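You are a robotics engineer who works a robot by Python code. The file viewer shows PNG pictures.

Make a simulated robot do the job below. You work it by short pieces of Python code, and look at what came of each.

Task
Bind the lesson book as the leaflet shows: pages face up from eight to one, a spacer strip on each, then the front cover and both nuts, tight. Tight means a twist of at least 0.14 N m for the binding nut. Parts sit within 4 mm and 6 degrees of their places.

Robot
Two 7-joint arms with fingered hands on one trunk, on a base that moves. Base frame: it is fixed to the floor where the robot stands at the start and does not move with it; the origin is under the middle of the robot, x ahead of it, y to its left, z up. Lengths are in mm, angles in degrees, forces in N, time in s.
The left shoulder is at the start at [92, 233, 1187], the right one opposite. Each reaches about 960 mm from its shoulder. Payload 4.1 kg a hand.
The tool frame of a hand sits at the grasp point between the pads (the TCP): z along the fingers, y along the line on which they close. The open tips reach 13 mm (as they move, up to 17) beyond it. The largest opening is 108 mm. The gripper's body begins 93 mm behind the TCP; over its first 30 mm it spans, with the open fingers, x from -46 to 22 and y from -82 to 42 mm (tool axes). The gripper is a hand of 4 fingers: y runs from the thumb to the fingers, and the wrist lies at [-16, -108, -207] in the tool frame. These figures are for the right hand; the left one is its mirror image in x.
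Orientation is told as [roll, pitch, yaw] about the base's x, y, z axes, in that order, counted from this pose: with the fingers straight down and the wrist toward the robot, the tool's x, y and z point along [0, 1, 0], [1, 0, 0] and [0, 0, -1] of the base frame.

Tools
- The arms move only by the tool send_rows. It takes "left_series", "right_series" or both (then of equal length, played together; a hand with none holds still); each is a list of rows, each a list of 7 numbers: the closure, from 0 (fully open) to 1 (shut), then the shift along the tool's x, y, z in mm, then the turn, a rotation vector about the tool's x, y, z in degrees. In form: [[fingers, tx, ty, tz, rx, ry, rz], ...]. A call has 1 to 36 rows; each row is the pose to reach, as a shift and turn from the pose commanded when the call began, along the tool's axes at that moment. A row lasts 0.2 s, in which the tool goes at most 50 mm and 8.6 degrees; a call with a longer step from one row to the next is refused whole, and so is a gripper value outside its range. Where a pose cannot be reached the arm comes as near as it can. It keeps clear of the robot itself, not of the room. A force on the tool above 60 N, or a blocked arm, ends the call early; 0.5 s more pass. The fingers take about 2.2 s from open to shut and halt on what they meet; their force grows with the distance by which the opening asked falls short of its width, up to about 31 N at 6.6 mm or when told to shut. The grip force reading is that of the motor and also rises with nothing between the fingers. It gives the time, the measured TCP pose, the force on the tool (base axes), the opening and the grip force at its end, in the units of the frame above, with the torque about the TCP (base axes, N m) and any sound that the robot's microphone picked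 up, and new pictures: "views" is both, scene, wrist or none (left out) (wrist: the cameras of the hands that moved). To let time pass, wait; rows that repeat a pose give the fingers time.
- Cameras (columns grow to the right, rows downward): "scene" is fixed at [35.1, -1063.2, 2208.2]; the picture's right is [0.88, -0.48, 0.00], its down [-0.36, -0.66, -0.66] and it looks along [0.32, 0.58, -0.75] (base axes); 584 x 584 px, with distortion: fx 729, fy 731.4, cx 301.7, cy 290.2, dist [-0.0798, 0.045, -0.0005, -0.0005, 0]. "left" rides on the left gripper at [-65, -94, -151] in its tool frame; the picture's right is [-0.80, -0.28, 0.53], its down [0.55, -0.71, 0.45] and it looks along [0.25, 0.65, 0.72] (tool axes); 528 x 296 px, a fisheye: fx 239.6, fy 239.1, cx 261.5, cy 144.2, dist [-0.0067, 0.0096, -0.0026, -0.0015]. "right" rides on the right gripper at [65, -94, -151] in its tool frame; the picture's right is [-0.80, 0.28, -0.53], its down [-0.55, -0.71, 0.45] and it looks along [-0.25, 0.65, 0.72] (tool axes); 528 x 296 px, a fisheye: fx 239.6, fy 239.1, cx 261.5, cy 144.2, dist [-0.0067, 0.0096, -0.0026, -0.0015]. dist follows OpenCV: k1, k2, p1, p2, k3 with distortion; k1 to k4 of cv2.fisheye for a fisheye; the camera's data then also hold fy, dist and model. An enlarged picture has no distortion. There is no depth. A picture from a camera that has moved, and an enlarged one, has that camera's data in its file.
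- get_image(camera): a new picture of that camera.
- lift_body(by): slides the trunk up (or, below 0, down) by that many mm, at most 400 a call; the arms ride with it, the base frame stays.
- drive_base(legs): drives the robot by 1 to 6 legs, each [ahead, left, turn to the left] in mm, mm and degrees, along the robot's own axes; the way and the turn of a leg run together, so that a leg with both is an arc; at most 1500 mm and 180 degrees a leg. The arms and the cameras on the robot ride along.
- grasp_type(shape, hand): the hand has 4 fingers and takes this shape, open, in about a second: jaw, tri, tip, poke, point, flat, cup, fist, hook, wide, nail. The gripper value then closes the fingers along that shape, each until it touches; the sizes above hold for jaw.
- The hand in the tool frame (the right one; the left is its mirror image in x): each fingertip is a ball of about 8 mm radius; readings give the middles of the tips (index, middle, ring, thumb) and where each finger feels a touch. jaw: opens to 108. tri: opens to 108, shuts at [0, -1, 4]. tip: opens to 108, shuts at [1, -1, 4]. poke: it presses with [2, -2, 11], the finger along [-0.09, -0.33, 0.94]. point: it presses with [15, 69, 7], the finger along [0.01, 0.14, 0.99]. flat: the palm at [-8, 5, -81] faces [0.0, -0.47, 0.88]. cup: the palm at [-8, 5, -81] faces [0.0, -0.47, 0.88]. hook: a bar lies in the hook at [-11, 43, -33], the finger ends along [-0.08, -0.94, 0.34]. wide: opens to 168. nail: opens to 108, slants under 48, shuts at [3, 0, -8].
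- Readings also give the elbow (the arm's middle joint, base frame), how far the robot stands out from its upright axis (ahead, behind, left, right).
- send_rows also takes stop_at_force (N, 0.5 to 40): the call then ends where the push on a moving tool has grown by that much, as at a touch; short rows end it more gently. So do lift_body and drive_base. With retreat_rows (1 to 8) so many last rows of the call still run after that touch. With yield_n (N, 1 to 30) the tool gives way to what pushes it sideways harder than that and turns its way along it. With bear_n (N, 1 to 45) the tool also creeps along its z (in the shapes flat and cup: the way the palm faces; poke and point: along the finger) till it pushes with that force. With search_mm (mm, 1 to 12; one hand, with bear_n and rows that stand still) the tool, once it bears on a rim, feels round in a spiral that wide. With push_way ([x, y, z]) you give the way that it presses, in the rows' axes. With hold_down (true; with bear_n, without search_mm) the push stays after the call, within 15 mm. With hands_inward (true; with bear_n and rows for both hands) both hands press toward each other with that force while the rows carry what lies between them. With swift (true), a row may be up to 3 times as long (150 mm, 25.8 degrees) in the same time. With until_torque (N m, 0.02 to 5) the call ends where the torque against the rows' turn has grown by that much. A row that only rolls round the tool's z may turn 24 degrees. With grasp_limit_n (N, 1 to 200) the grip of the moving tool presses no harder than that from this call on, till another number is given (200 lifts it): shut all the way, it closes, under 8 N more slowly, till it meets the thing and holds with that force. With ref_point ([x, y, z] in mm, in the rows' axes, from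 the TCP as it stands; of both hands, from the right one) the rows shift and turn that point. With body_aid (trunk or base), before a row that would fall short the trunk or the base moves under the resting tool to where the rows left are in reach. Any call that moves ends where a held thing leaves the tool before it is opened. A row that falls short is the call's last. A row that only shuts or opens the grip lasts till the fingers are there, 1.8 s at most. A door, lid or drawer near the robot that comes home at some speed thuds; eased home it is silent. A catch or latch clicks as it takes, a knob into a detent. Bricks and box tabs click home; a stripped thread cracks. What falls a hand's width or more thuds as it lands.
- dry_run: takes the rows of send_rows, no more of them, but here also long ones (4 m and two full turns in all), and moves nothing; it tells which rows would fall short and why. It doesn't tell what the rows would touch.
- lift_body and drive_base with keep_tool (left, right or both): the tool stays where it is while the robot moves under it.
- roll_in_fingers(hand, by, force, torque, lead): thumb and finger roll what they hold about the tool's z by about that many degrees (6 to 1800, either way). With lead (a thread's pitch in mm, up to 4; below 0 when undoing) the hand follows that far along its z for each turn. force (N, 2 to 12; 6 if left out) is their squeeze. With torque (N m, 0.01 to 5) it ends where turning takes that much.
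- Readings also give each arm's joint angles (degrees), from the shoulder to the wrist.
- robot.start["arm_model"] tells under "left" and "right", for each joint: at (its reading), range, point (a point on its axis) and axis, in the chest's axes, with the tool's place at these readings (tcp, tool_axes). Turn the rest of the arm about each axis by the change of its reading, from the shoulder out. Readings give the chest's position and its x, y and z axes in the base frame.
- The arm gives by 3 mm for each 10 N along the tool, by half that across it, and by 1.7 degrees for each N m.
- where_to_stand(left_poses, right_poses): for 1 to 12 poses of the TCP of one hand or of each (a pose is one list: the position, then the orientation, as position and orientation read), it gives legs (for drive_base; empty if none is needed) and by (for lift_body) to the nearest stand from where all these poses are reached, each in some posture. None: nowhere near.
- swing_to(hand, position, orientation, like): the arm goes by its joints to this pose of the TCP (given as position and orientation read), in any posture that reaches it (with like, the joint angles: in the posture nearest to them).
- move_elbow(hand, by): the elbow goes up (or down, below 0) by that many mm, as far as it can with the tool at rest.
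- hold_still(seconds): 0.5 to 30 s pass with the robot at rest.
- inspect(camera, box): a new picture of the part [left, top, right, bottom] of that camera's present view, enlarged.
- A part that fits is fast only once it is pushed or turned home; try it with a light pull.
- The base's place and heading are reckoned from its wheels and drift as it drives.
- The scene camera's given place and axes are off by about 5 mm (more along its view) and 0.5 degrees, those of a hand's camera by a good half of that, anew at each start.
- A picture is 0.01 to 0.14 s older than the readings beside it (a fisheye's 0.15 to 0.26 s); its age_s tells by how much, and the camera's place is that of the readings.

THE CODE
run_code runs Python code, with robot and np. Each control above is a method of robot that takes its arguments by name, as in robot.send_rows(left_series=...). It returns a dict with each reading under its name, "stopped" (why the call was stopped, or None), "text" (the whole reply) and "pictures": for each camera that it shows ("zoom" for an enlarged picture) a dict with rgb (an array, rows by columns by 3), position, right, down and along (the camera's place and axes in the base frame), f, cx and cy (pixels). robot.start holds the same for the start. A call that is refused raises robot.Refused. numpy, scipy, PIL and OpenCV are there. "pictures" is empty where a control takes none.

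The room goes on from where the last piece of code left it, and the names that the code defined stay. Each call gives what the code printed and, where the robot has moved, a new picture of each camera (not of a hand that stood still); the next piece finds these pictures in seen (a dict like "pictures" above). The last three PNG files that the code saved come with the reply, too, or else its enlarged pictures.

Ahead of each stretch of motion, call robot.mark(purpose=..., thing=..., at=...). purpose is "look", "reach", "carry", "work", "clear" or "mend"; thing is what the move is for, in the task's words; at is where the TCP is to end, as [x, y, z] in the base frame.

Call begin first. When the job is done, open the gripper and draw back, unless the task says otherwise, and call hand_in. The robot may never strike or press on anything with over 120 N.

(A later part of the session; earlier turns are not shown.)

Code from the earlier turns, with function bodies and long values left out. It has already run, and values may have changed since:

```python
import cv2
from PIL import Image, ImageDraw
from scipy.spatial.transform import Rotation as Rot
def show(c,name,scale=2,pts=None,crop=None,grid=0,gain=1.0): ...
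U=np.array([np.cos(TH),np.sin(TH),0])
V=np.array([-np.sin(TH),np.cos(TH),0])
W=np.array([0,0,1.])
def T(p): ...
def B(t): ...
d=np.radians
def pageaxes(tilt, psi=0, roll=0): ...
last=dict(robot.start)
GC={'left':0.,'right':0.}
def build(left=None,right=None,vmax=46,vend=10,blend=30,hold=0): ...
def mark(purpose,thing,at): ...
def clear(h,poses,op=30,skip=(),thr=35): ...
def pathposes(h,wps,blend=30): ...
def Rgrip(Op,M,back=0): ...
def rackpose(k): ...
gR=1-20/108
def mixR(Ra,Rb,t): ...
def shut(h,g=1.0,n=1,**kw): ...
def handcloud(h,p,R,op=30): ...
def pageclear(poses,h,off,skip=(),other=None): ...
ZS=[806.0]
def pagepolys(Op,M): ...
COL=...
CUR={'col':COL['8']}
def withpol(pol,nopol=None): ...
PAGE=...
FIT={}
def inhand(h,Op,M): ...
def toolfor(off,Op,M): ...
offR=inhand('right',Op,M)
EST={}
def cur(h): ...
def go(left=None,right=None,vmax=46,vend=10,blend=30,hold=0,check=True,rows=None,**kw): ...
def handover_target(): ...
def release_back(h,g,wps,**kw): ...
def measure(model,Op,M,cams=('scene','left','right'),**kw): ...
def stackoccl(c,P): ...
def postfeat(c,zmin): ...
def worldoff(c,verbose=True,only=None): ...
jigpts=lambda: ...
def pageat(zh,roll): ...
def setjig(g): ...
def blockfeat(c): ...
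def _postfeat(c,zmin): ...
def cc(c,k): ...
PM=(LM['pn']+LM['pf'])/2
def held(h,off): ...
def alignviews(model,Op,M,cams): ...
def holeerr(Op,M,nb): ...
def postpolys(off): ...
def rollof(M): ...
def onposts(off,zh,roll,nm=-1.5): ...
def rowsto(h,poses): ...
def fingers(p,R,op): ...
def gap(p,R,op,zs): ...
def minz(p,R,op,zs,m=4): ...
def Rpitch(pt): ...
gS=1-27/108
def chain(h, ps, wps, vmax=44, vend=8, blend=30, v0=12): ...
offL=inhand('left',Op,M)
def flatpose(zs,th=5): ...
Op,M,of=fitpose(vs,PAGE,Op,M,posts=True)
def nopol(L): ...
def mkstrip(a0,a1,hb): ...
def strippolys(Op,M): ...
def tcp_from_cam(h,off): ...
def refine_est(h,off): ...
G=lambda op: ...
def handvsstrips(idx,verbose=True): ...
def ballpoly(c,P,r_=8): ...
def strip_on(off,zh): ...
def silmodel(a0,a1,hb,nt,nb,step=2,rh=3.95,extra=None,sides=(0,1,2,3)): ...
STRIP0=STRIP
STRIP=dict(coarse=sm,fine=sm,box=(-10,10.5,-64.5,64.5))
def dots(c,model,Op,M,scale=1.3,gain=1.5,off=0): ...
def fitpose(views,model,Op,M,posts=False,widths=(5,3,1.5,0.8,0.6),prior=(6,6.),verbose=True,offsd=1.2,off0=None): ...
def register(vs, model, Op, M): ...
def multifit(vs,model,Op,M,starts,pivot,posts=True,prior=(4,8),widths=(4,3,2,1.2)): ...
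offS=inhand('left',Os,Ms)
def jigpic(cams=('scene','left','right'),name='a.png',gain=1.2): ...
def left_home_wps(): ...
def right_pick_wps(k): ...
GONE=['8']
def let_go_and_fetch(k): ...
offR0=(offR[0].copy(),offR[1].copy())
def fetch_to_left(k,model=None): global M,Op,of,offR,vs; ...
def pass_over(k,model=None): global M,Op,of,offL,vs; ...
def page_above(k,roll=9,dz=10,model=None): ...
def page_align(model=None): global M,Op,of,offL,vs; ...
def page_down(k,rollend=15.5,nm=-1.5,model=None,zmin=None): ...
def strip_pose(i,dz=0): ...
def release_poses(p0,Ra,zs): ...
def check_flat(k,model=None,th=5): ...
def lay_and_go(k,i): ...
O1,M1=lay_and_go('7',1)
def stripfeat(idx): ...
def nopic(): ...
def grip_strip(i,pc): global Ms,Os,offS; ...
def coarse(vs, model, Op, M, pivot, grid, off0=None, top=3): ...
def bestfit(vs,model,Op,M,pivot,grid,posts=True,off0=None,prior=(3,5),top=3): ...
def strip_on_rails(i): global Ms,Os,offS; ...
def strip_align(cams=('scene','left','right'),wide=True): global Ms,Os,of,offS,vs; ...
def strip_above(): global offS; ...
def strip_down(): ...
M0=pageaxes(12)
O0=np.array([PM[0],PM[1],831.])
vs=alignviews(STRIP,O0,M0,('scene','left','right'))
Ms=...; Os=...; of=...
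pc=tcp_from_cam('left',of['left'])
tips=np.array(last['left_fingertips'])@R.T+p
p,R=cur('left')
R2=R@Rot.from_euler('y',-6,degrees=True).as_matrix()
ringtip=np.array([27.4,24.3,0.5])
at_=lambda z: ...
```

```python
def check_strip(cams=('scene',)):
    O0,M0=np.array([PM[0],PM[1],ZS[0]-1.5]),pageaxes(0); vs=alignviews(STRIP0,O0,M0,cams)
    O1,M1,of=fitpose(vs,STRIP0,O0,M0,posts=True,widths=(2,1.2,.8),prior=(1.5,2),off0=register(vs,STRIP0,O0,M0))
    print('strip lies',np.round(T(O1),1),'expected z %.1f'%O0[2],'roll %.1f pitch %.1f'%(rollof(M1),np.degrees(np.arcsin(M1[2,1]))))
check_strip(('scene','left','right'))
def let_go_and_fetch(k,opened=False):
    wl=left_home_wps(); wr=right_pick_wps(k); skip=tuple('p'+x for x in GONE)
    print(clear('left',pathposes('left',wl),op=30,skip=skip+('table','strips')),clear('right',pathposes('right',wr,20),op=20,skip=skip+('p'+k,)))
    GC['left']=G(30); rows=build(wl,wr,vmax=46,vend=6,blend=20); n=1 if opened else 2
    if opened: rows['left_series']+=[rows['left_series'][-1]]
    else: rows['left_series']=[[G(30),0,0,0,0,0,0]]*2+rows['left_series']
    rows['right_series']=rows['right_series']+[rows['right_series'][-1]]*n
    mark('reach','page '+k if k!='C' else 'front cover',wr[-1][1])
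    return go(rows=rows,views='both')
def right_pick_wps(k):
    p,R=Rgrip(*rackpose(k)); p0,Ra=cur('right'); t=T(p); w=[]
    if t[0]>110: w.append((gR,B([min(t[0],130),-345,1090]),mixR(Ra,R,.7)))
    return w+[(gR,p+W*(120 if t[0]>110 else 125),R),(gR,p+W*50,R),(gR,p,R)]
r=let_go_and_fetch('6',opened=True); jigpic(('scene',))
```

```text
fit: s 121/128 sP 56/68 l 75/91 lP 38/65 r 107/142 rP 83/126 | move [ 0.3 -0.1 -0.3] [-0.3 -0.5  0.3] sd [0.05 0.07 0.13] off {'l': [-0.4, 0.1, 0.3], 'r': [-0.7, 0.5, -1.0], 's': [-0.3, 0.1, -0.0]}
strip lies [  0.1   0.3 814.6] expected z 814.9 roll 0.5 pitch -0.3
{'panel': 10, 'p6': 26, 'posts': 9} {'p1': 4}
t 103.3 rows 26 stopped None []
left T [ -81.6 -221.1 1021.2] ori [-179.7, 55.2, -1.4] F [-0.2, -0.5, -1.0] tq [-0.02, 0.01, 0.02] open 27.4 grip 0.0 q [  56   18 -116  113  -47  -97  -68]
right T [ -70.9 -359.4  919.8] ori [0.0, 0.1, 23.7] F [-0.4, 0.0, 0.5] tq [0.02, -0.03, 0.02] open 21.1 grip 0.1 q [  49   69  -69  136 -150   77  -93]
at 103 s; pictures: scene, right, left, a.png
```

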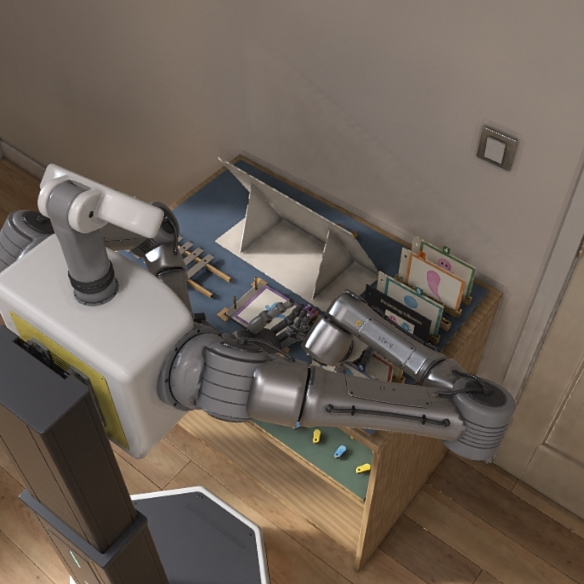

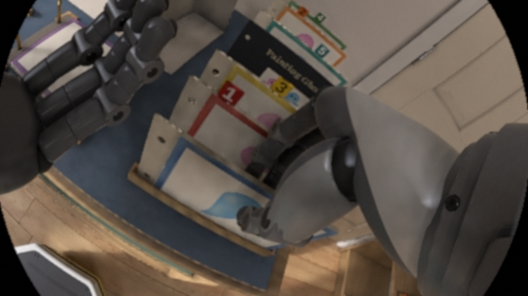

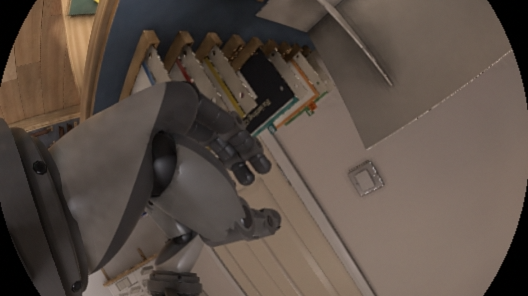

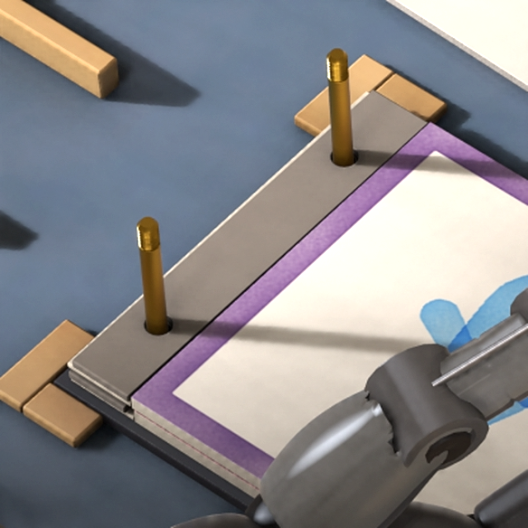

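```python
offR0=((offR0[0]+offR[0])/2,mixR(offR0[1],offR[1],.5))
def fetch_to_left(k,model=None,off=None):
    global Op,M,of,vs,offR
    name='page '+k if k!='C' else 'front cover'; CUR['col']=COL.get(k); model=model or PAGE; off=off or offR0
    p0,Ra=cur('right'); Ot,Mt=handover_target(); p,R=toolfor(off,Ot,Mt); t=T(p0)
    if t[0]<20: wr=[(1,p0+W*50,Ra),(1,p0+W*168-V*22,Ra),(1,B([40,-350,1100]),mixR(Ra,R,.3))]
    else: wr=[(1,p0+W*165,Ra)]
    if t[0]>120: wr.append((1,B([110,-335,1105]),mixR(Ra,R,.35)))
    wr+=[(1,p+62*Mt[:,1],R),(1,p+25*Mt[:,1],R),(1,p,R)]
    GC0=GC['right']; GC['right']=1; pp=pathposes('right',wr,25); skip=tuple('p'+x for x in GONE+[k])
    cl=pageclear(pp[:-5],'right',off,skip=skip+('table',),other=handcloud('left',*cur('left'),28)); print(cl,clear('right',pp[8:],op=5,skip=skip))
    t_=robot.dry_run(**build(right=wr,vmax=44,vend=6,blend=25,hold=1))['text']; GC['right']=GC0
    if min(cl.values(),default=99)<8 or 'short' in t_: print(t_); raise RuntimeError('tight')
    r=shut('right',grasp_limit_n=200)
    if not r.get('right_touch'): raise RuntimeError('no touch')
    GONE.append(k); mark('carry',name,p)
    r=go(right=wr,vmax=44,vend=6,blend=25,hold=1,views='both')
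    Op,M,of,vs=measure(model,*held('right',off),widths=(8,5,3,1.5,.8,.6)); offR=inhand('right',Op,M)
    pL,RLc=cur('left'); q=M.T@(pL-Op); print('left TCP in page',np.round(q,1))
    show(np.hstack([cv2.resize(c['rgb'],(400,400)) for k_,c in vs]),'a.png',1,gain=1.2); return q
q=fetch_to_left('6')
```

```text
{'p1': 32, 'hand': 13} {}
t 104.8 None ['right_touch: [[7.9, 0.4, 3.8], [-10.8, 0.0, 4.8], [-27.3, 0.0, 0.1], [0.1, -4.3, 3.2]]']
right T [ -70.9 -359.4  919.8] ori [0.0, 0.1, 23.8] F [0.6, -0.5, -0.1] tq [-0.01, 0.0, 0.1] open 0.8 grip 31.0 q [  49   69  -69  136 -150   77  -93]
[[7.9, 5.0, 3.4], [-9.9, 4.7, 4.7], [-26.9, 4.7, -0.6], [0.9, -10.3, 3.1]]
t 108.9 rows 18 stopped None ['right_touch: [[9.2, 1.4, 3.5], [-9.3, -1.0, 4.1], [-26.8, -2.9, 0.0], [-0.2, -5.4, 2.8]]']
right T [  13.8 -218.3 1075.9] ori [3.7, 54.3, 1.4] F [0.5, 0.5, -0.6] tq [0.03, -0.01, 0.0] open 0.0 grip 31.1 q [  70   48  -62   83  -80   95 -104]
 fit: s 182/194 l 149/168 r 155/168 | move [ 0.1  0.7 -2. ] [ 1.1 -1.6 -1.6] sd [0.7  0.7  0.71] off {'l': [0.9, -0.3, 0.4], 'r': [0.2, 2.0, -1.2], 's': [-1.1, -1.7, 0.8]}
left TCP in page [129.6 -47.4  -1. ]
at 109 s; pictures: scene, right, a.png
```

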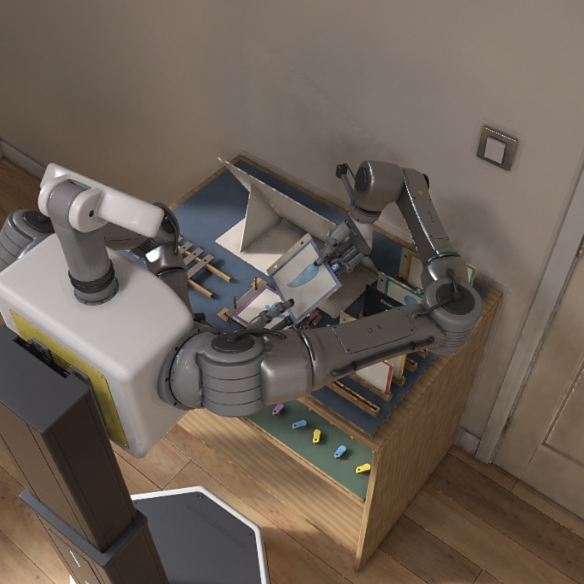

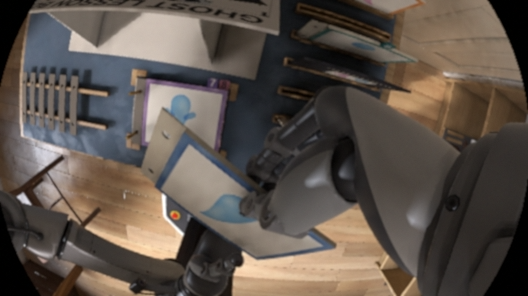

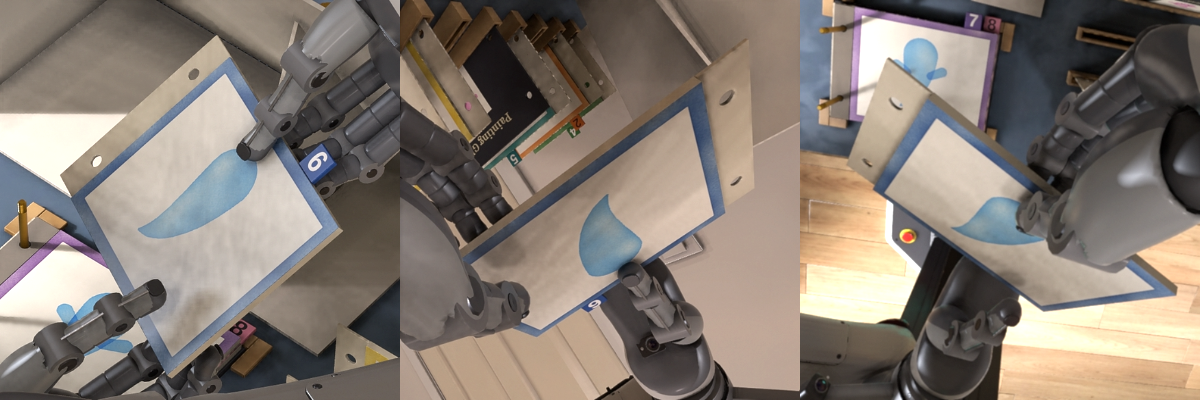

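```python
PB=dict(t=np.array([-1.5,1.4,0]),yaw=0.75)
def page_above(k,roll=9,dz=10,model=None):
    name='page '+k if k!='C' else 'front cover'
    p,R=onposts(offL,PM[2]+dz,roll,(model or PAGE).get('nm',-1.5)); Q=Rot.from_euler('z',PB['yaw'],degrees=True).as_matrix(); p=PM+Q@(p-PM)+PB['t'][0]*U+PB['t'][1]*V; R=Q@R
    wl=[(1,p+[0,0,50]-10*V,mixR(cur('left')[1],R,.85)),(1,p+[0,0,22],R),(1,p,R)]
    mark('carry',name,p); go(left=wl,vmax=38,vend=5,blend=16,hold=2,views='both'); return page_align(model)
pass_over('6'); e=page_above('6')
```

```text
t 110.6 None ['left_touch: [[-9.3, 2.8, 4.3], [7.7, 0.7, 2.8], [26.8, -0.9, 1.5], [-0.5, -1.7, 2.9]]', 'right_touch: [[9.7, 1.6, 4.4], [-11.9, -1.8, 3.6], [-27.1, -3.3, 0.1], [0.1, -5.4, 1.3]]']
left T [ -81.5 -220.8 1021.3] ori [-179.6, 55.2, -1.3] F [-0.8, 0.5, -0.4] tq [0.05, -0.03, 0.04] open 0.0 grip 31.0 q [  56   18 -116  113  -47  -97  -69]
[[-7.4, 8.6, 3.7], [8.4, 5.8, 4.3], [27.5, 3.5, 1.0], [-1.2, -8.1, 2.6]]
t 112.9 rows 4 stopped None ['left_touch: [[-9.0, 4.1, 4.0], [8.2, 1.2, 2.6], [27.4, -3.5, -0.3], [-0.5, -3.2, 2.8]]']
right T [  47.6 -236.5 1104.9] ori [3.7, 54.3, 1.4] F [-0.9, 0.2, 1.2] tq [0.01, 0.01, -0.02] open 19.1 grip 0.0 q [  73   48  -61   76  -79   98 -109]
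 fit: s 189/201 l 168/189 r 161/179 | move [ 2.3 -0.6 -5.9] [ 2.  -3.2  0.4] sd [0.69 0.7  0.71] off {'l': [0.7, 0.1, -0.3], 'r': [0.5, 1.3, -1.1], 's': [-1.1, -1.5, 1.2]}
in left [-123.    21.3   52.7] [  3.1 -11.3  -2. ]
t 116.0 rows 13 stopped None ['left_touch: [[-8.2, 3.8, 3.8], [8.1, 0.8, 3.9], [26.6, -2.8, -0.1], [-0.1, -2.4, 2.7]]']
left T [ -45.9 -124.9  887.5] ori [-37.1, 86.0, 168.8] F [1.2, 0.3, -0.8] tq [-0.04, 0.05, -0.03] open 0.0 grip 31.1 q [  44   21 -100  116  -10 -104  -72]
 starts [1041]
 fit: s 110/123 sP 25/26 s 182/200 sP 22/26 l 107/124 lP 42/42 l 168/190 lP 24/24 r 132/139 rP 10/10 r 196/205 rP 14/14 | move [ 0.   0.1 -0. ] [ 0.   0.  -0.1] sd [0.08 0.11 0.12] off {'l': [-0.1, 0.4, -1.3], 'r': [0.3, -0.1, -1.1], 's': [-0.3, 0.0, 0.0]}
[array([ 0.38, -0.66,  7.73]), array([ 0.24, -0.32,  7.58])] roll 9.1 pitch -0.1
at 116 s; pictures: scene, right, left, a.png
```

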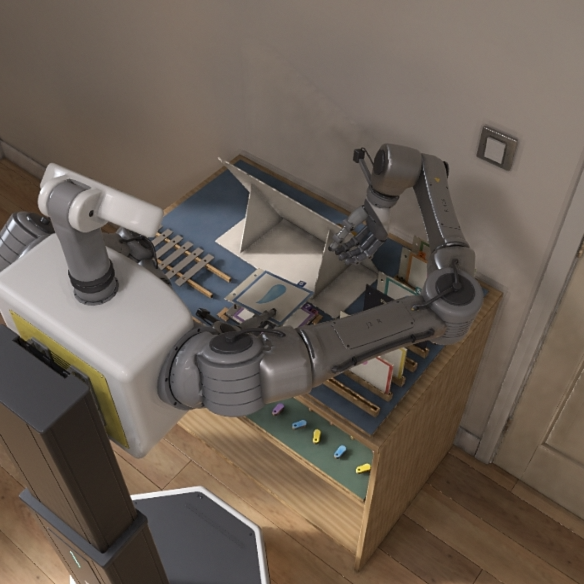

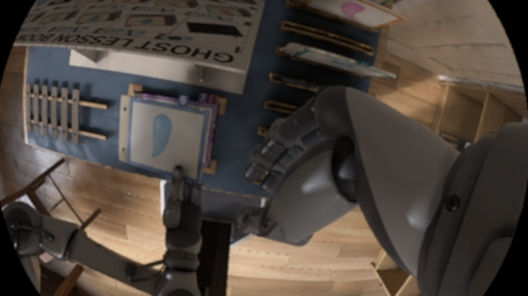

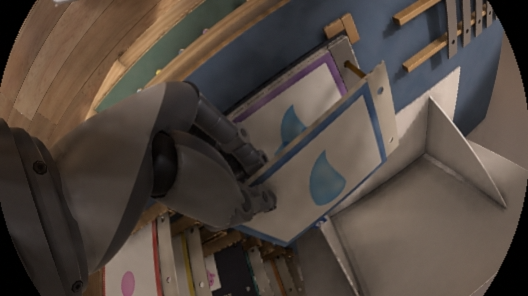

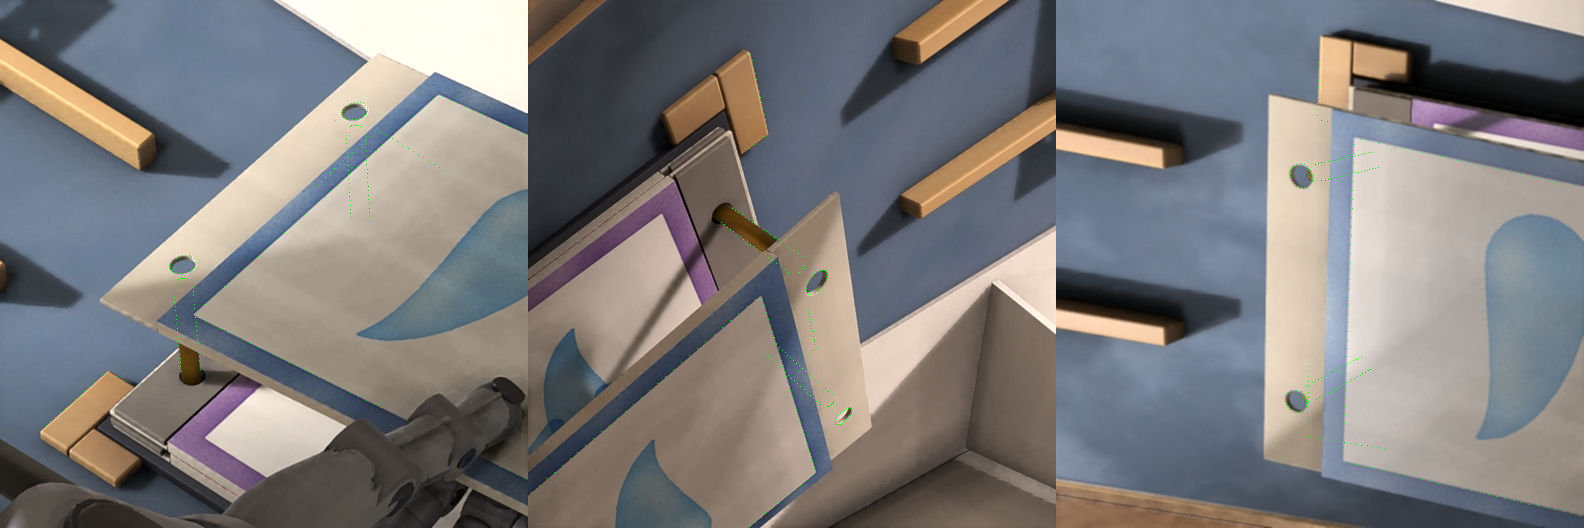

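```python
def threaded(e): return FIT['worst']>0.6 and all(np.hypot(x[0],x[1])<1.7 and x[2]<-4.5 for x in e)
e=page_down('6')
if not threaded(e): raise RuntimeError('not threaded')
O1,M1=lay_and_go('6',2); ZS[0]=O1[2]+2.5
pc=handvsstrips([2,3,4]); print(T(strip_pose(2,15)[0]))
```

```text
zend 830.0 gaps [31. 29. 27. 25. 22. 20. 19. 17. 15. 14. 13. 12.]
t 119.1 rows 13 stopped None ['left_touch: [[-8.2, 1.2, 3.8], [8.8, 0.5, 4.4], [26.9, 0.7, 1.5], [-1.2, -4.2, 1.9]]']
left T [ -48.6 -120.5  866.9] ori [49.5, 85.4, -104.7] F [0.5, -0.5, 0.6] tq [0.25, 0.07, -0.04] open 0.0 grip 30.9 q [  41   23 -101  114  -14  -97  -68]
 starts [276]
 fit: s 9/18 sP 15/17 s 46/67 sP 9/19 l 11/19 lP 20/24 l 13/42 lP 10/14 r 34/38 rP 13/15 r 78/101 rP 19/22 | move [ 0.  -0.4  0. ] [-0.4  0.   0.2] sd [0.1  0.12 0.16] off {'l': [-0.4, -0.3, -0.1], 'r': [-0.3, -0.2, -1.9], 's': [-0.1, 0.1, 0.0]}
[array([ -7.08,   2.01, -17.41]), array([ -7.32,   5.11, -19.99])] roll 10.3 pitch -1.9
Traceback (most recent call last):
  File "code80", line 4, in <module>
    if not threaded(e): raise RuntimeError('not threaded')
                        ^^^^^^^^^^^^^^^^^^^^^^^^^^^^^^^^^^
RuntimeError: not threaded
at 119 s; pictures: scene, left, a.png
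```

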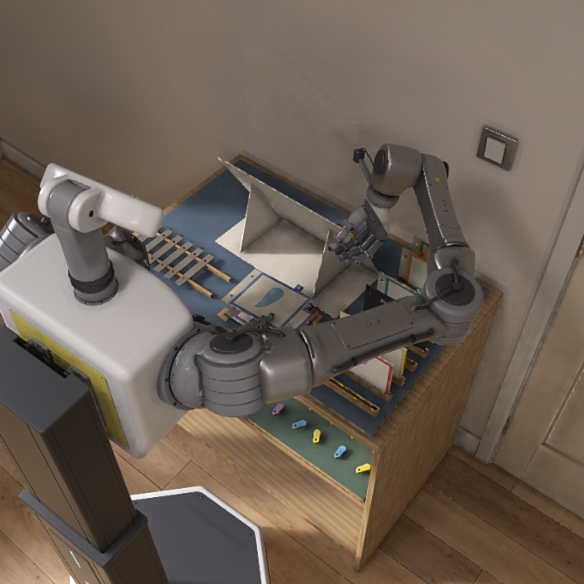

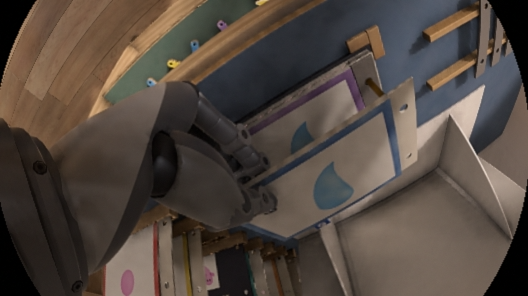

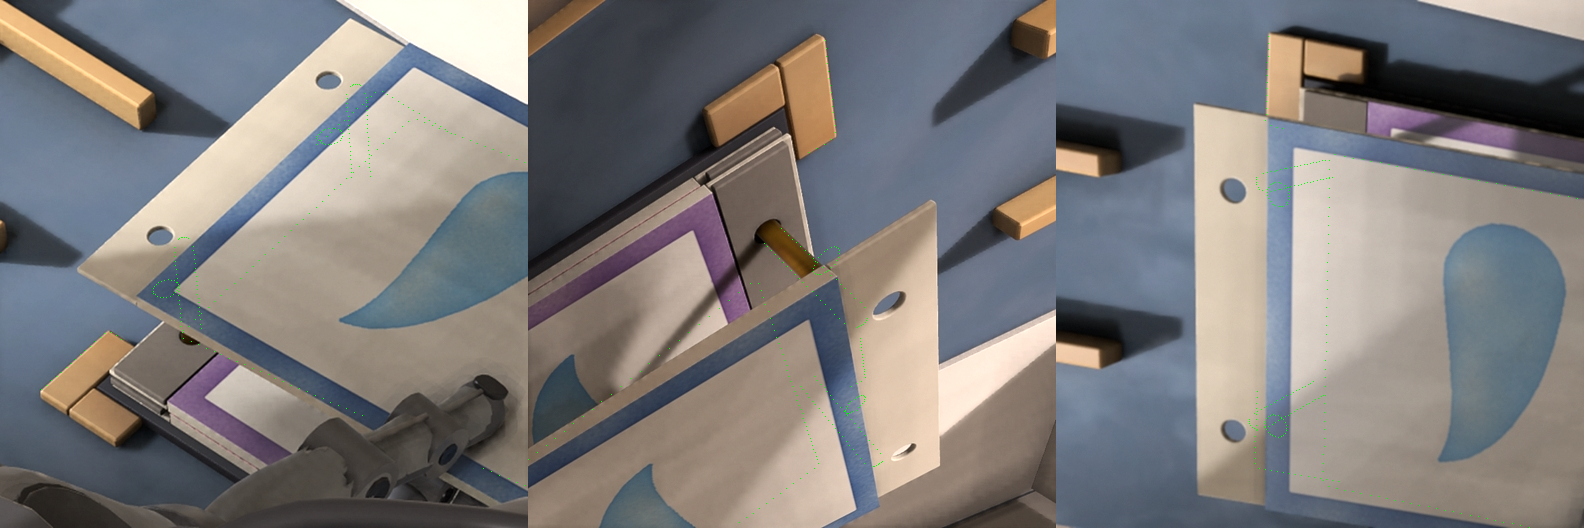

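```python
M0=pageaxes(0,0,2); O0=np.array([PM[0],PM[1],862.])+8*V; vs=alignviews(PAGE,O0,M0,('scene','left','right'))
Op,M,of=multifit(vs,PAGE,O0,M0,[(0,0,0)],O0,prior=(6,6),widths=(8,5,3,2,1.2)); print(holeerr(Op,M,-2.5),rollof(M),np.degrees(np.arcsin(M[2,1])),inhand('left',Op,M)[0])
p,R=cur('left'); R2=Rot.from_rotvec(U*d(3)).as_matrix()@R; mark('mend','page 6',p+W*24-V*3)
r=go(left=[(1,p+W*24-V*3,R2)],vmax=10,vend=4,hold=2,views='both')
pL,RLc=cur('left'); off1=(R.T@(Op-p),R.T@M); O0,M0=held('left',off1); vs=alignviews(PAGE,O0-W*8,M0,('scene','left','right'))
Op,M,of=multifit(vs,PAGE,O0,M0,[(0,0,0),(0,-4,0),(0,-8,0),(0,-12,0)],pL,prior=(6,6),widths=(7,5,3,2,1.2)); offL=inhand('left',Op,M); print(holeerr(Op,M,-1.5),rollof(M),np.degrees(np.arcsin(M[2,1])),offL[0])
Image.fromarray(np.hstack([dots(c,PAGE,Op,M,1.0,off=of[k],gain=1.2) for k,c in vs[::2]])).save('a.png')
```

```text
starts [1031]
 fit: s 113/127 sP 17/17 s 183/203 sP 18/19 l 104/121 lP 36/36 l 170/187 lP 20/24 r 129/136 rP 12/12 r 200/206 rP 22/22 | move [ 0.   0.1 -0. ] [ 0.1 -0.  -0.1] sd [0.08 0.1  0.11] off {'l': [0.1, 0.6, -1.0], 'r': [0.1, 0.3, -1.9], 's': [-0.2, 0.0, 0.0]}
[array([-3.63,  5.46,  0.76]), array([-3.79,  7.09,  0.94])] 2.9747109020725278 0.12322730791447224 [-125.47   -7.83   48.75]
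t 120.8 rows 6 stopped None ['left_touch: [[-10.1, 2.9, 4.7], [9.2, 0.0, 4.1], [25.6, -1.6, -0.6], [-0.7, -3.6, 3.4]]']
left T [ -49.6 -121.6  889.9] ori [25.5, 86.5, -128.9] F [0.5, -0.3, -0.6] tq [-0.02, 0.02, -0.03] open 0.0 grip 30.6 q [  43   22 -100  117  -12 -101  -70]
 starts [1072, 1070, 1070, 1070]
 fit: s 113/127 sP 30/30 s 182/201 sP 23/34 l 107/126 lP 48/49 l 167/189 lP 28/34 r 130/138 rP 11/11 r 198/205 rP 21/21 | move [ 0.   0.1 -0. ] [ 0.  -0.  -0.1] sd [0.07 0.1  0.11] off {'l': [1.1, 1.1, -0.7], 'r': [0.2, -0.1, -1.3], 's': [-0.3, -0.0, -0.0]}
[array([-0.48,  1.91, 12.3 ]), array([-0.72,  0.25,  8.47])] 8.407467470173577 -2.7457294599528113 [-123.28   13.89   53.38]
at 121 s; pictures: scene, left, a.png
```

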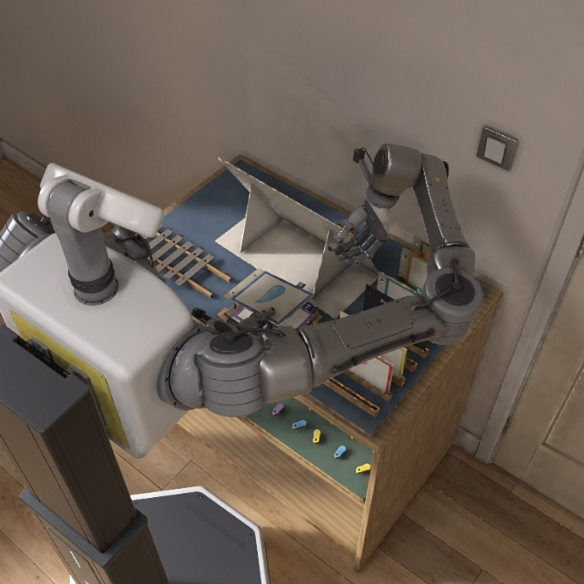

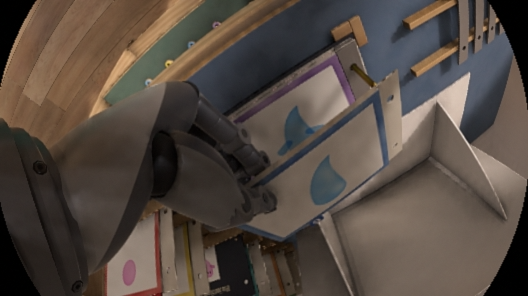

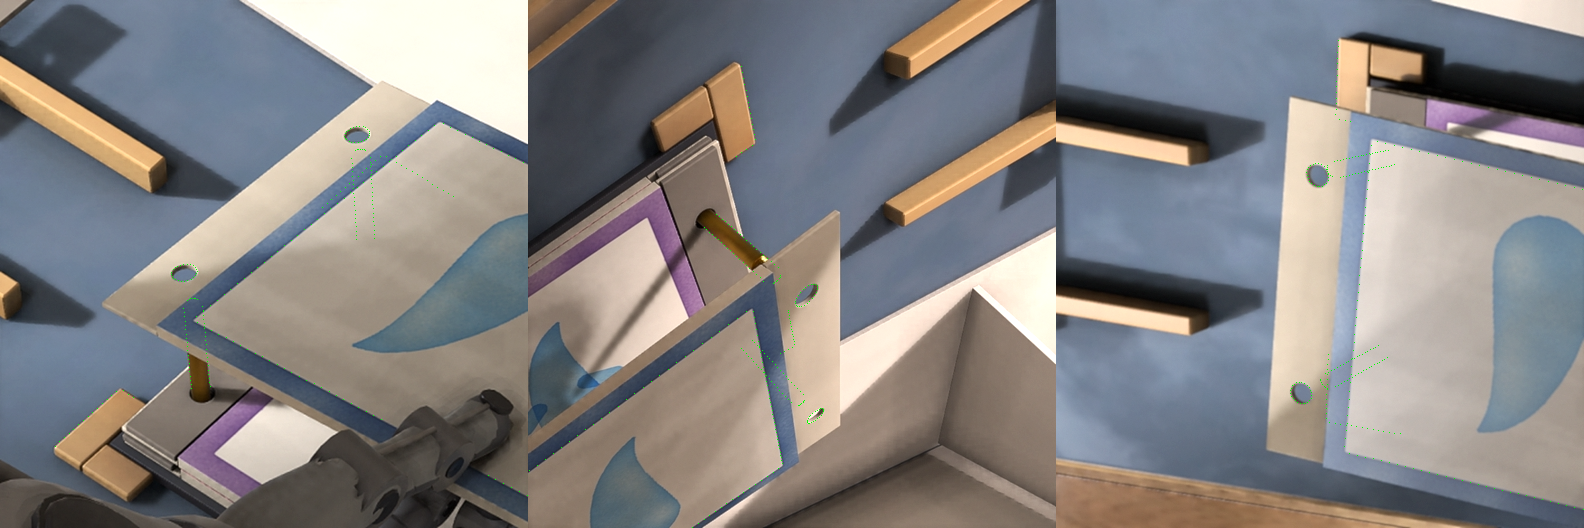

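```python
def page_near(k,dz=4.0,model=None):
    nm=(model or PAGE).get('nm',-1.5); ro=rollof(M); p,R=onposts(offL,PM[2]+dz,ro,nm); p0,Ra=cur('left')
    mark('carry','page '+k if k!='C' else 'front cover',p)
    go(rows=rowsto('left',[(1,p0+(p-p0)*[.8,.8,.5],mixR(Ra,R,.8)),(1,p,R),(1,p,R),(1,p,R)])); return page_align(model)
e=page_near('6')
```

```text
t 122.1 rows 4 stopped None ['left_touch: [[-9.9, 2.4, 3.7], [9.1, 0.9, 4.3], [25.1, -1.0, -1.5], [0.2, -2.4, 3.3]]']
left T [ -47.1 -123.8  881.6] ori [66.0, 88.8, -87.2] F [-0.9, -0.4, -0.1] tq [0.01, 0.05, -0.04] open 0.0 grip 31.1 q [  42   21 -101  114  -14 -101  -69]
 starts [1041]
 fit: s 115/128 sP 20/22 s 187/202 sP 16/22 l 105/123 lP 42/43 l 169/188 lP 25/26 r 132/140 rP 11/11 r 200/206 rP 19/19 | move [ 0.   0.1 -0. ] [-0.   0.  -0.1] sd [0.08 0.1  0.11] off {'l': [0.2, -0.3, -1.4], 'r': [0.4, 0.1, -1.5], 's': [-0.3, -0.0, 0.0]}
[array([-0.14,  0.55,  5.7 ]), array([-0.28,  0.95,  5.7 ])] roll 7.7 pitch 0.0
at 122 s; pictures: scene, left, a.png
```

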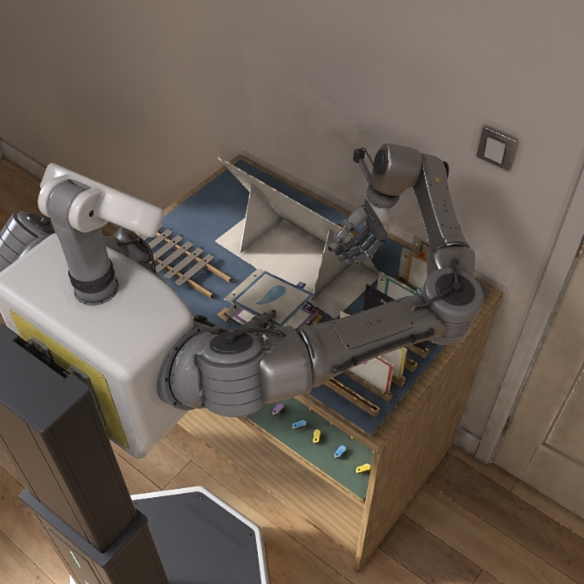

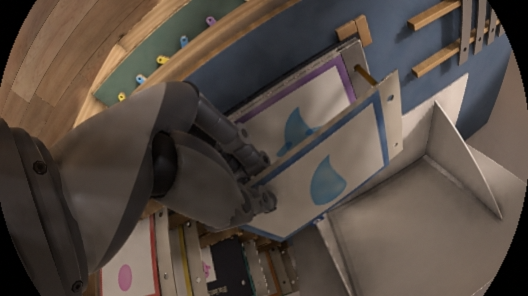

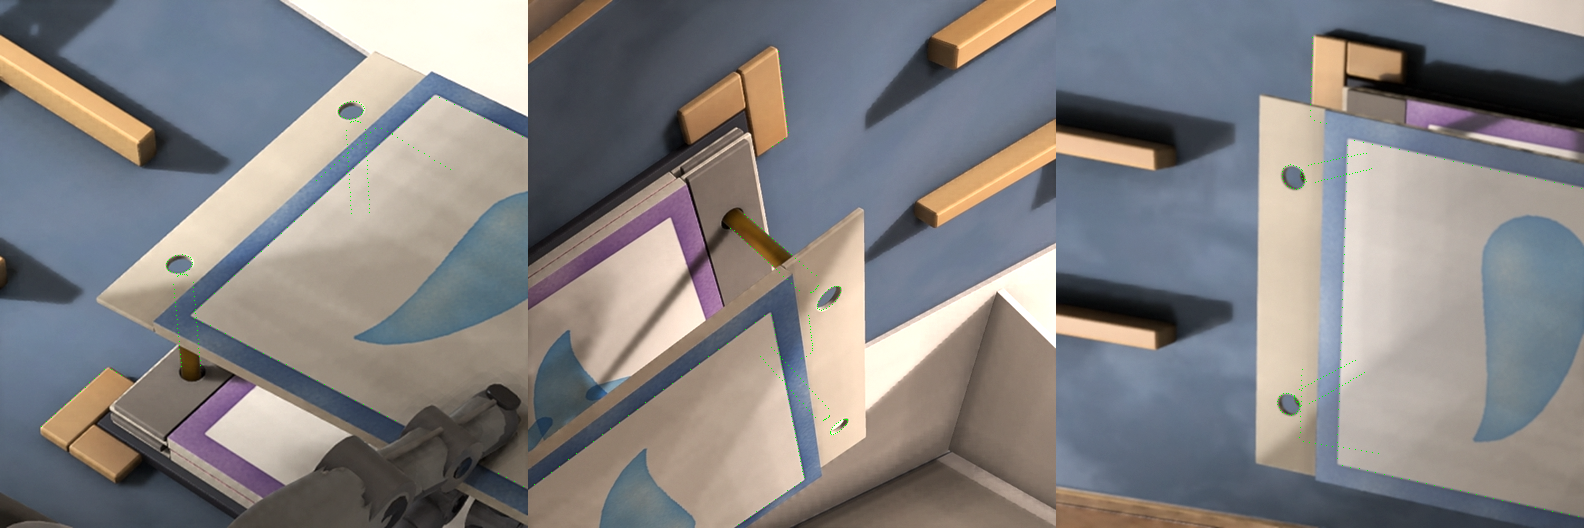

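```python
def page_dip(k,dz=-6,model=None,bias=-0.2):
    nm=(model or PAGE).get('nm',-1.5); ro=rollof(M); z0=(Op+M[:,2]*nm)[2]-PM[2]
    zs=[z0-1.2,min(z0-2.4,2.6),1.0,-1.0,(dz-1)/2,dz,dz,dz]; ps=[]
    for z in zs: p,R=onposts(offL,PM[2]+z,ro,nm); ps.append((1,p+bias*V,R))
    mark('carry','page '+k if k!='C' else 'front cover',ps[-1][1]); go(rows=rowsto('left',ps),views='both'); return page_align(model)
e=page_dip('6')
```

```text
t 124.2 rows 8 stopped None ['left_touch: [[-10.3, 2.9, 4.5], [9.4, 1.1, 4.1], [27.0, -1.0, 0.1], [-1.1, -2.4, 2.5]]']
left T [ -46.9 -126.3  868.5] ori [65.3, 88.8, -87.8] F [-0.2, 0.0, -0.2] tq [-0.04, 0.04, 0.01] open 0.0 grip 31.2 q [  42   20 -102  111  -15 -100  -68]
 starts [1051]
 fit: s 110/121 sP 30/35 s 178/197 sP 27/35 l 107/117 lP 45/49 l 175/186 lP 30/32 r 118/130 rP 22/27 r 184/197 rP 22/35 | move [ 0.   0.1 -0. ] [ 0.  0. -0.] sd [0.06 0.06 0.07] off {'l': [-0.4, -1.2, -0.5], 'r': [0.1, -0.5, -0.7], 's': [-0.2, 0.0, 0.1]}
[array([ 0.59, -0.62, -6.57]), array([ 0.45, -0.26, -6.46])] roll 7.3 pitch 0.1
at 124 s; pictures: scene, left, a.png
```

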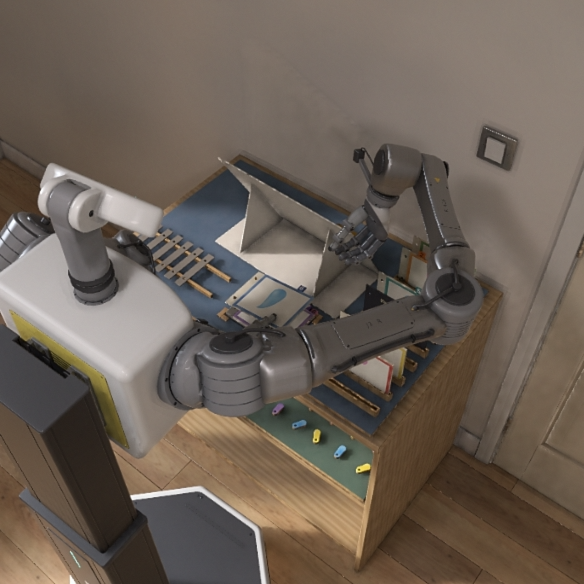

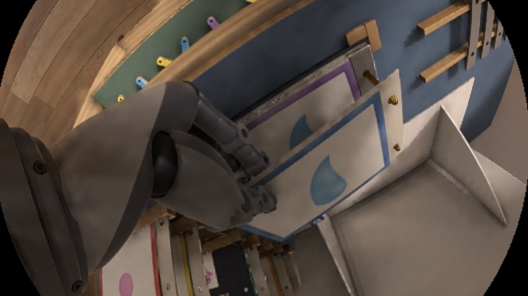

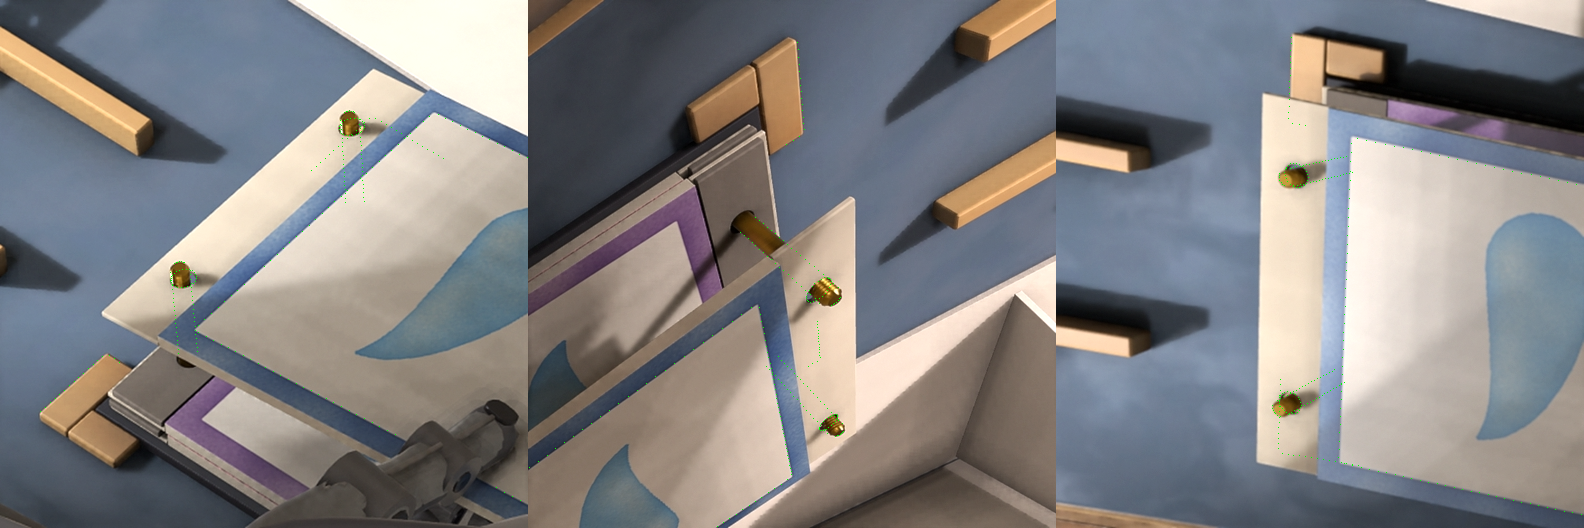

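```python
def lower_poses(rollend=15.5,nm=-1.5):
    ro=rollof(M); z=(Op+M[:,2]*nm)[2]; z0=z
    p,R=onposts(offL,840,rollend,nm); zend=max(840+minz(p,R,22,ZS[0])+0.5-p[2],ZS[0]+4); zs=[]
    if zend>=z-1: return []
    n=max(2,int(np.ceil((z-zend)/5.5)))
    for f in np.linspace(0,1,n+1)[1:]: zs.append(z0+(zend-z0)*f)
    ps=[(1,)+onposts(offL,z,np.interp(z,[zend,z0],[rollend,ro]),nm) for z in zs]
    print('zend %.1f'%zend,'gaps',np.round([gap(p,R,2,ZS[0]) for g,p,R in ps])); return ps
def lay_and_go(k,i,**kw):
    ps=lower_poses(**kw); p0,Ra=ps[-1][1:] if ps else cur('left'); ps+=release_poses(p0,Ra,ZS[0]); mark('clear','page '+k,ps[-1][1]); r=go(rows=rowsto('left',ps))
    if r['stopped']: raise RuntimeError('stopped')
    pS,RS=strip_pose(i,15); p1,Rb=cur('left'); zc=max(895,p1[2]+35)
    wl=[(gS,B([-105,-70,zc]),mixR(Rb,RS,.3)),(gS,B([-40,70,zc]),mixR(Rb,RS,.85)),(gS,pS+W*32,RS),(gS,pS,RS)]
    print(clear('left',pathposes('left',wl,22)[3:-5],op=25,skip=tuple('p'+x for x in GONE)))
    mark('reach','spacer strip',pS); go(left=wl,vend=5,blend=22,hold=2,views='both'); ZS[0]+=4.85; return check_flat(k)
if not threaded(e): raise RuntimeError('not threaded')
O1,M1=lay_and_go('6',2); ZS[0]=O1[2]+2.5
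pc=handvsstrips([2,3,4]); print(T(strip_pose(2,15)[0]))
```

```text
zend 833.3 gaps [14. 14. 13. 13.]
t 129.5 rows 16 stopped None []
left T [ -82.7 -120.   853.7] ori [0.3, 53.8, -156.2] F [-0.1, 0.1, -0.4] tq [-0.04, 0.0, 0.02] open 23.1 grip 0.1 q [ 46  25 -88 125  28 -97 -76]
{'table': 33, 'posts': 20}
t 134.5 rows 20 stopped None []
left T [-15.8 166.3 833.9] ori [-6.2, -0.1, -66.5] F [0.3, -0.4, 0.4] tq [-0.01, -0.03, 0.01] open 27.4 grip 0.1 q [ 24  48 -27  98  88 -83 -60]
 starts [851]
 fit: s 108/112 sP 96/125 s 157/166 sP 77/121 r 98/124 rP 75/124 r 155/205 rP 79/136 | move [ 0.1 -0.1  0.1] [ 0.1  0.  -0. ] sd [0.04 0.04 0.07] off {'r': [0.1, -0.5, -0.7], 's': [-0.4, 0.0, 0.0]}
placed 6 [ -0.3   0.9 819. ] expected z 818.8 roll -0.0 pitch 0.0 yaw 0.4
 hand by camera [-16.8 164.3 834.1] reading [-15.8 166.3 833.9] est [-16.4 166.  834.5] sd [0.04 0.03 0.08] 509 523 [0.05 0.14 0.02]
[-17.   165.75 835.  ]
at 134 s; pictures: scene, left, a.png
```

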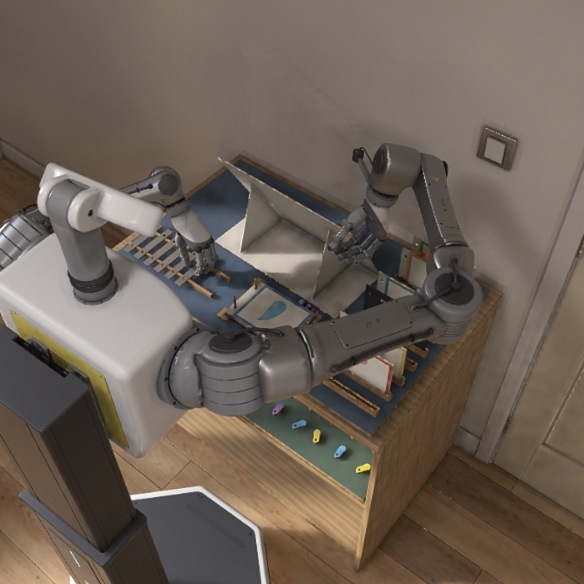

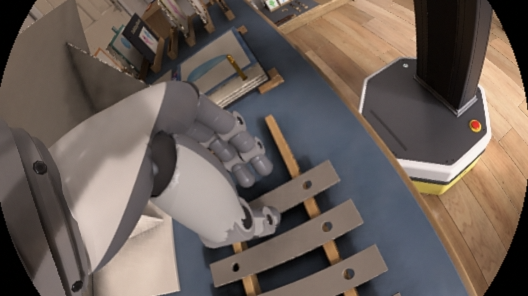

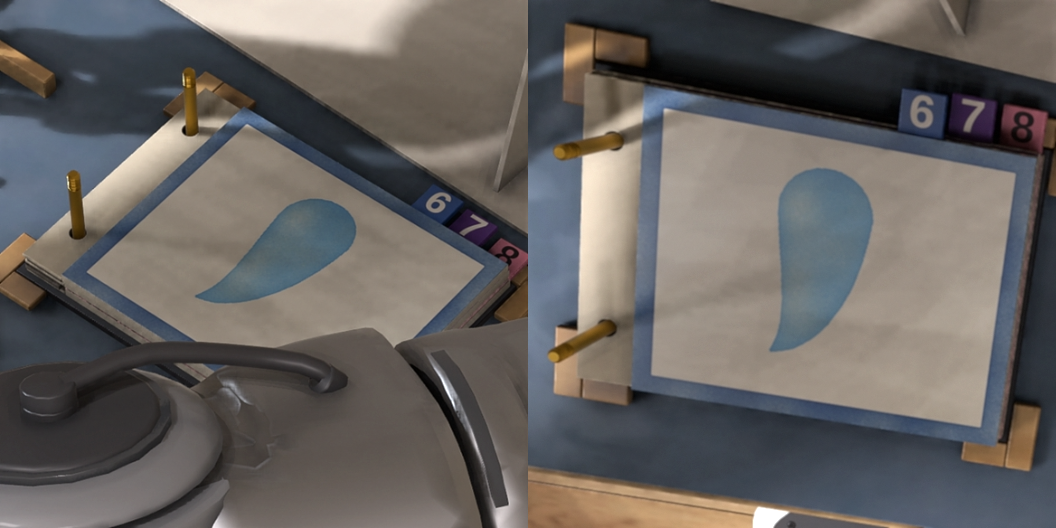

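```python
def grip_strip(i,pc):
    EST['left']=(pc,cur('left')[1]); p,R=strip_pose(i); p0,Ra=cur('left'); mark('reach','spacer strip',p)
    ps=[(gS,p+W*dz,R) for dz in(10.5,6,2.5,0.3,0.3,0.3)]
    r=go(rows=rowsto('left',ps)); idx=[j for j in(i,i+1,i+2) if j<8]; pc=handvsstrips(idx[1:] or idx)
    if not -1.0<pc[2]-p[2]<1.2:
        dz=p[2]-pc[2]; go(rows=rowsto('left',[(gS,cur('left')[0]+W*dz*.8,R)]*3)); pc=handvsstrips(idx[1:] or idx)
        if abs(pc[2]-p[2])>1.2: raise RuntimeError('height')
    EST['left']=(pc,cur('left')[1])
    r=shut('left',grasp_limit_n=5,n=3)
    if not r.get('left_touch') or r['left_touch'][3] is None or r['left_opening']<13: raise RuntimeError('grip')
    strip_on_rails(i)
    if abs(rollof(Ms))>7: raise RuntimeError('rolled')
SB=np.array([-1.0,0.,0])
def strip_above():
    global offS
    offS=(offS[0]*[1,.3,0]+[0,0,3.0],offS[1])
    p0,Ra=cur('left'); p,R=strip_on(offS,PM[2]+8); p=p+SB[0]*U+SB[1]*V; mark('carry','spacer strip',p)
    r=go(left=[(1,p0+W*62-V*8,Ra),(1,p+W*20,R),(1,p,R)],vmax=36,vend=4,blend=14,hold=2,views='both')
    return strip_align()
grip_strip(2,pc); e=strip_above()
```

```text
t 135.8 rows 6 stopped None []
left T [-19.3 166.5 820.9] ori [-6.2, -0.1, -66.5] F [-0.8, 0.7, 0.0] tq [0.02, 0.04, -0.02] open 27.4 grip 0.1 q [ 23  47 -27  96  88 -82 -61]
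 hand by camera [-17.6 164.9 820.7] reading [-19.3 166.5 820.9] est [-17.5 165.9 820.4] sd [0.05 0.03 0.15] 355 359 [-0.01  0.1   0.05]
t 137.3 None ['left_touch: [[-9.4, 10.0, 4.8], [9.0, 8.5, 4.1], [26.2, 7.3, 1.3], [1.6, -11.8, 4.0]]']
left T [-16.3 166.7 821.8] ori [-6.2, -0.1, -66.5] F [-0.5, 0.2, 0.8] tq [0.0, 0.02, 0.0] open 17.2 grip 5.2 q [ 23  47 -27  97  88 -82 -61]
[[-8.8, 15.4, 4.4], [8.8, 14.6, 3.9], [28.7, 12.8, 0.8], [1.5, -17.9, 3.4]]
 coarse [-0.75  0.    0.    0.    0.    6.  ] [175, 175, 167]
 fit: s 89/96 l 88/97 | move [-0.2  0.1  0.2] [-0.   0.1  0. ] sd [0.75 0.83 0.87] off {'l': [-0.0, 0.8, 0.8], 's': [-0.0, -0.7, -0.7]}
strip [ -9.7 167.9 816.7] roll -0.5 pitch -0.2 yaw 6.0 [ 8.2 -3.   3.1]
t 138.4 rows 11 stopped stopped in row 4 (left hand): the held thing left the tool; the commanded pose is now the measured one []
left T [-17.3 154.5 871. ] ori [-5.9, -0.1, -66.3] F [0.5, -0.3, 0.3] tq [0.0, -0.03, 0.03] open 5.7 grip 0.1 q [ 24  50 -25 103  90 -84 -55]
 coarse [ 2.  -2.  -2.5  0.   0.  -6. ] [258, 262, 250]
 fit: s 48/68 sP 72/124 l 20/25 lP 26/34 r 24/40 rP 78/125 | move [-0. -0.  0.] [ 0.  -0.2 -0. ] sd [0.17 0.28 0.33] off {'l': [-0.5, -0.1, -0.7], 'r': [-1.5, 1.6, -1.4], 's': [-0.2, 0.2, 0.1]}
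[array([ -6.73, 150.76,   4.41]), array([ -7.11, 154.12,  -0.83])] roll 3.5 pitch -3.8 [11.6  1.4  7.6]
at 138 s; pictures: scene, left, a.png
```

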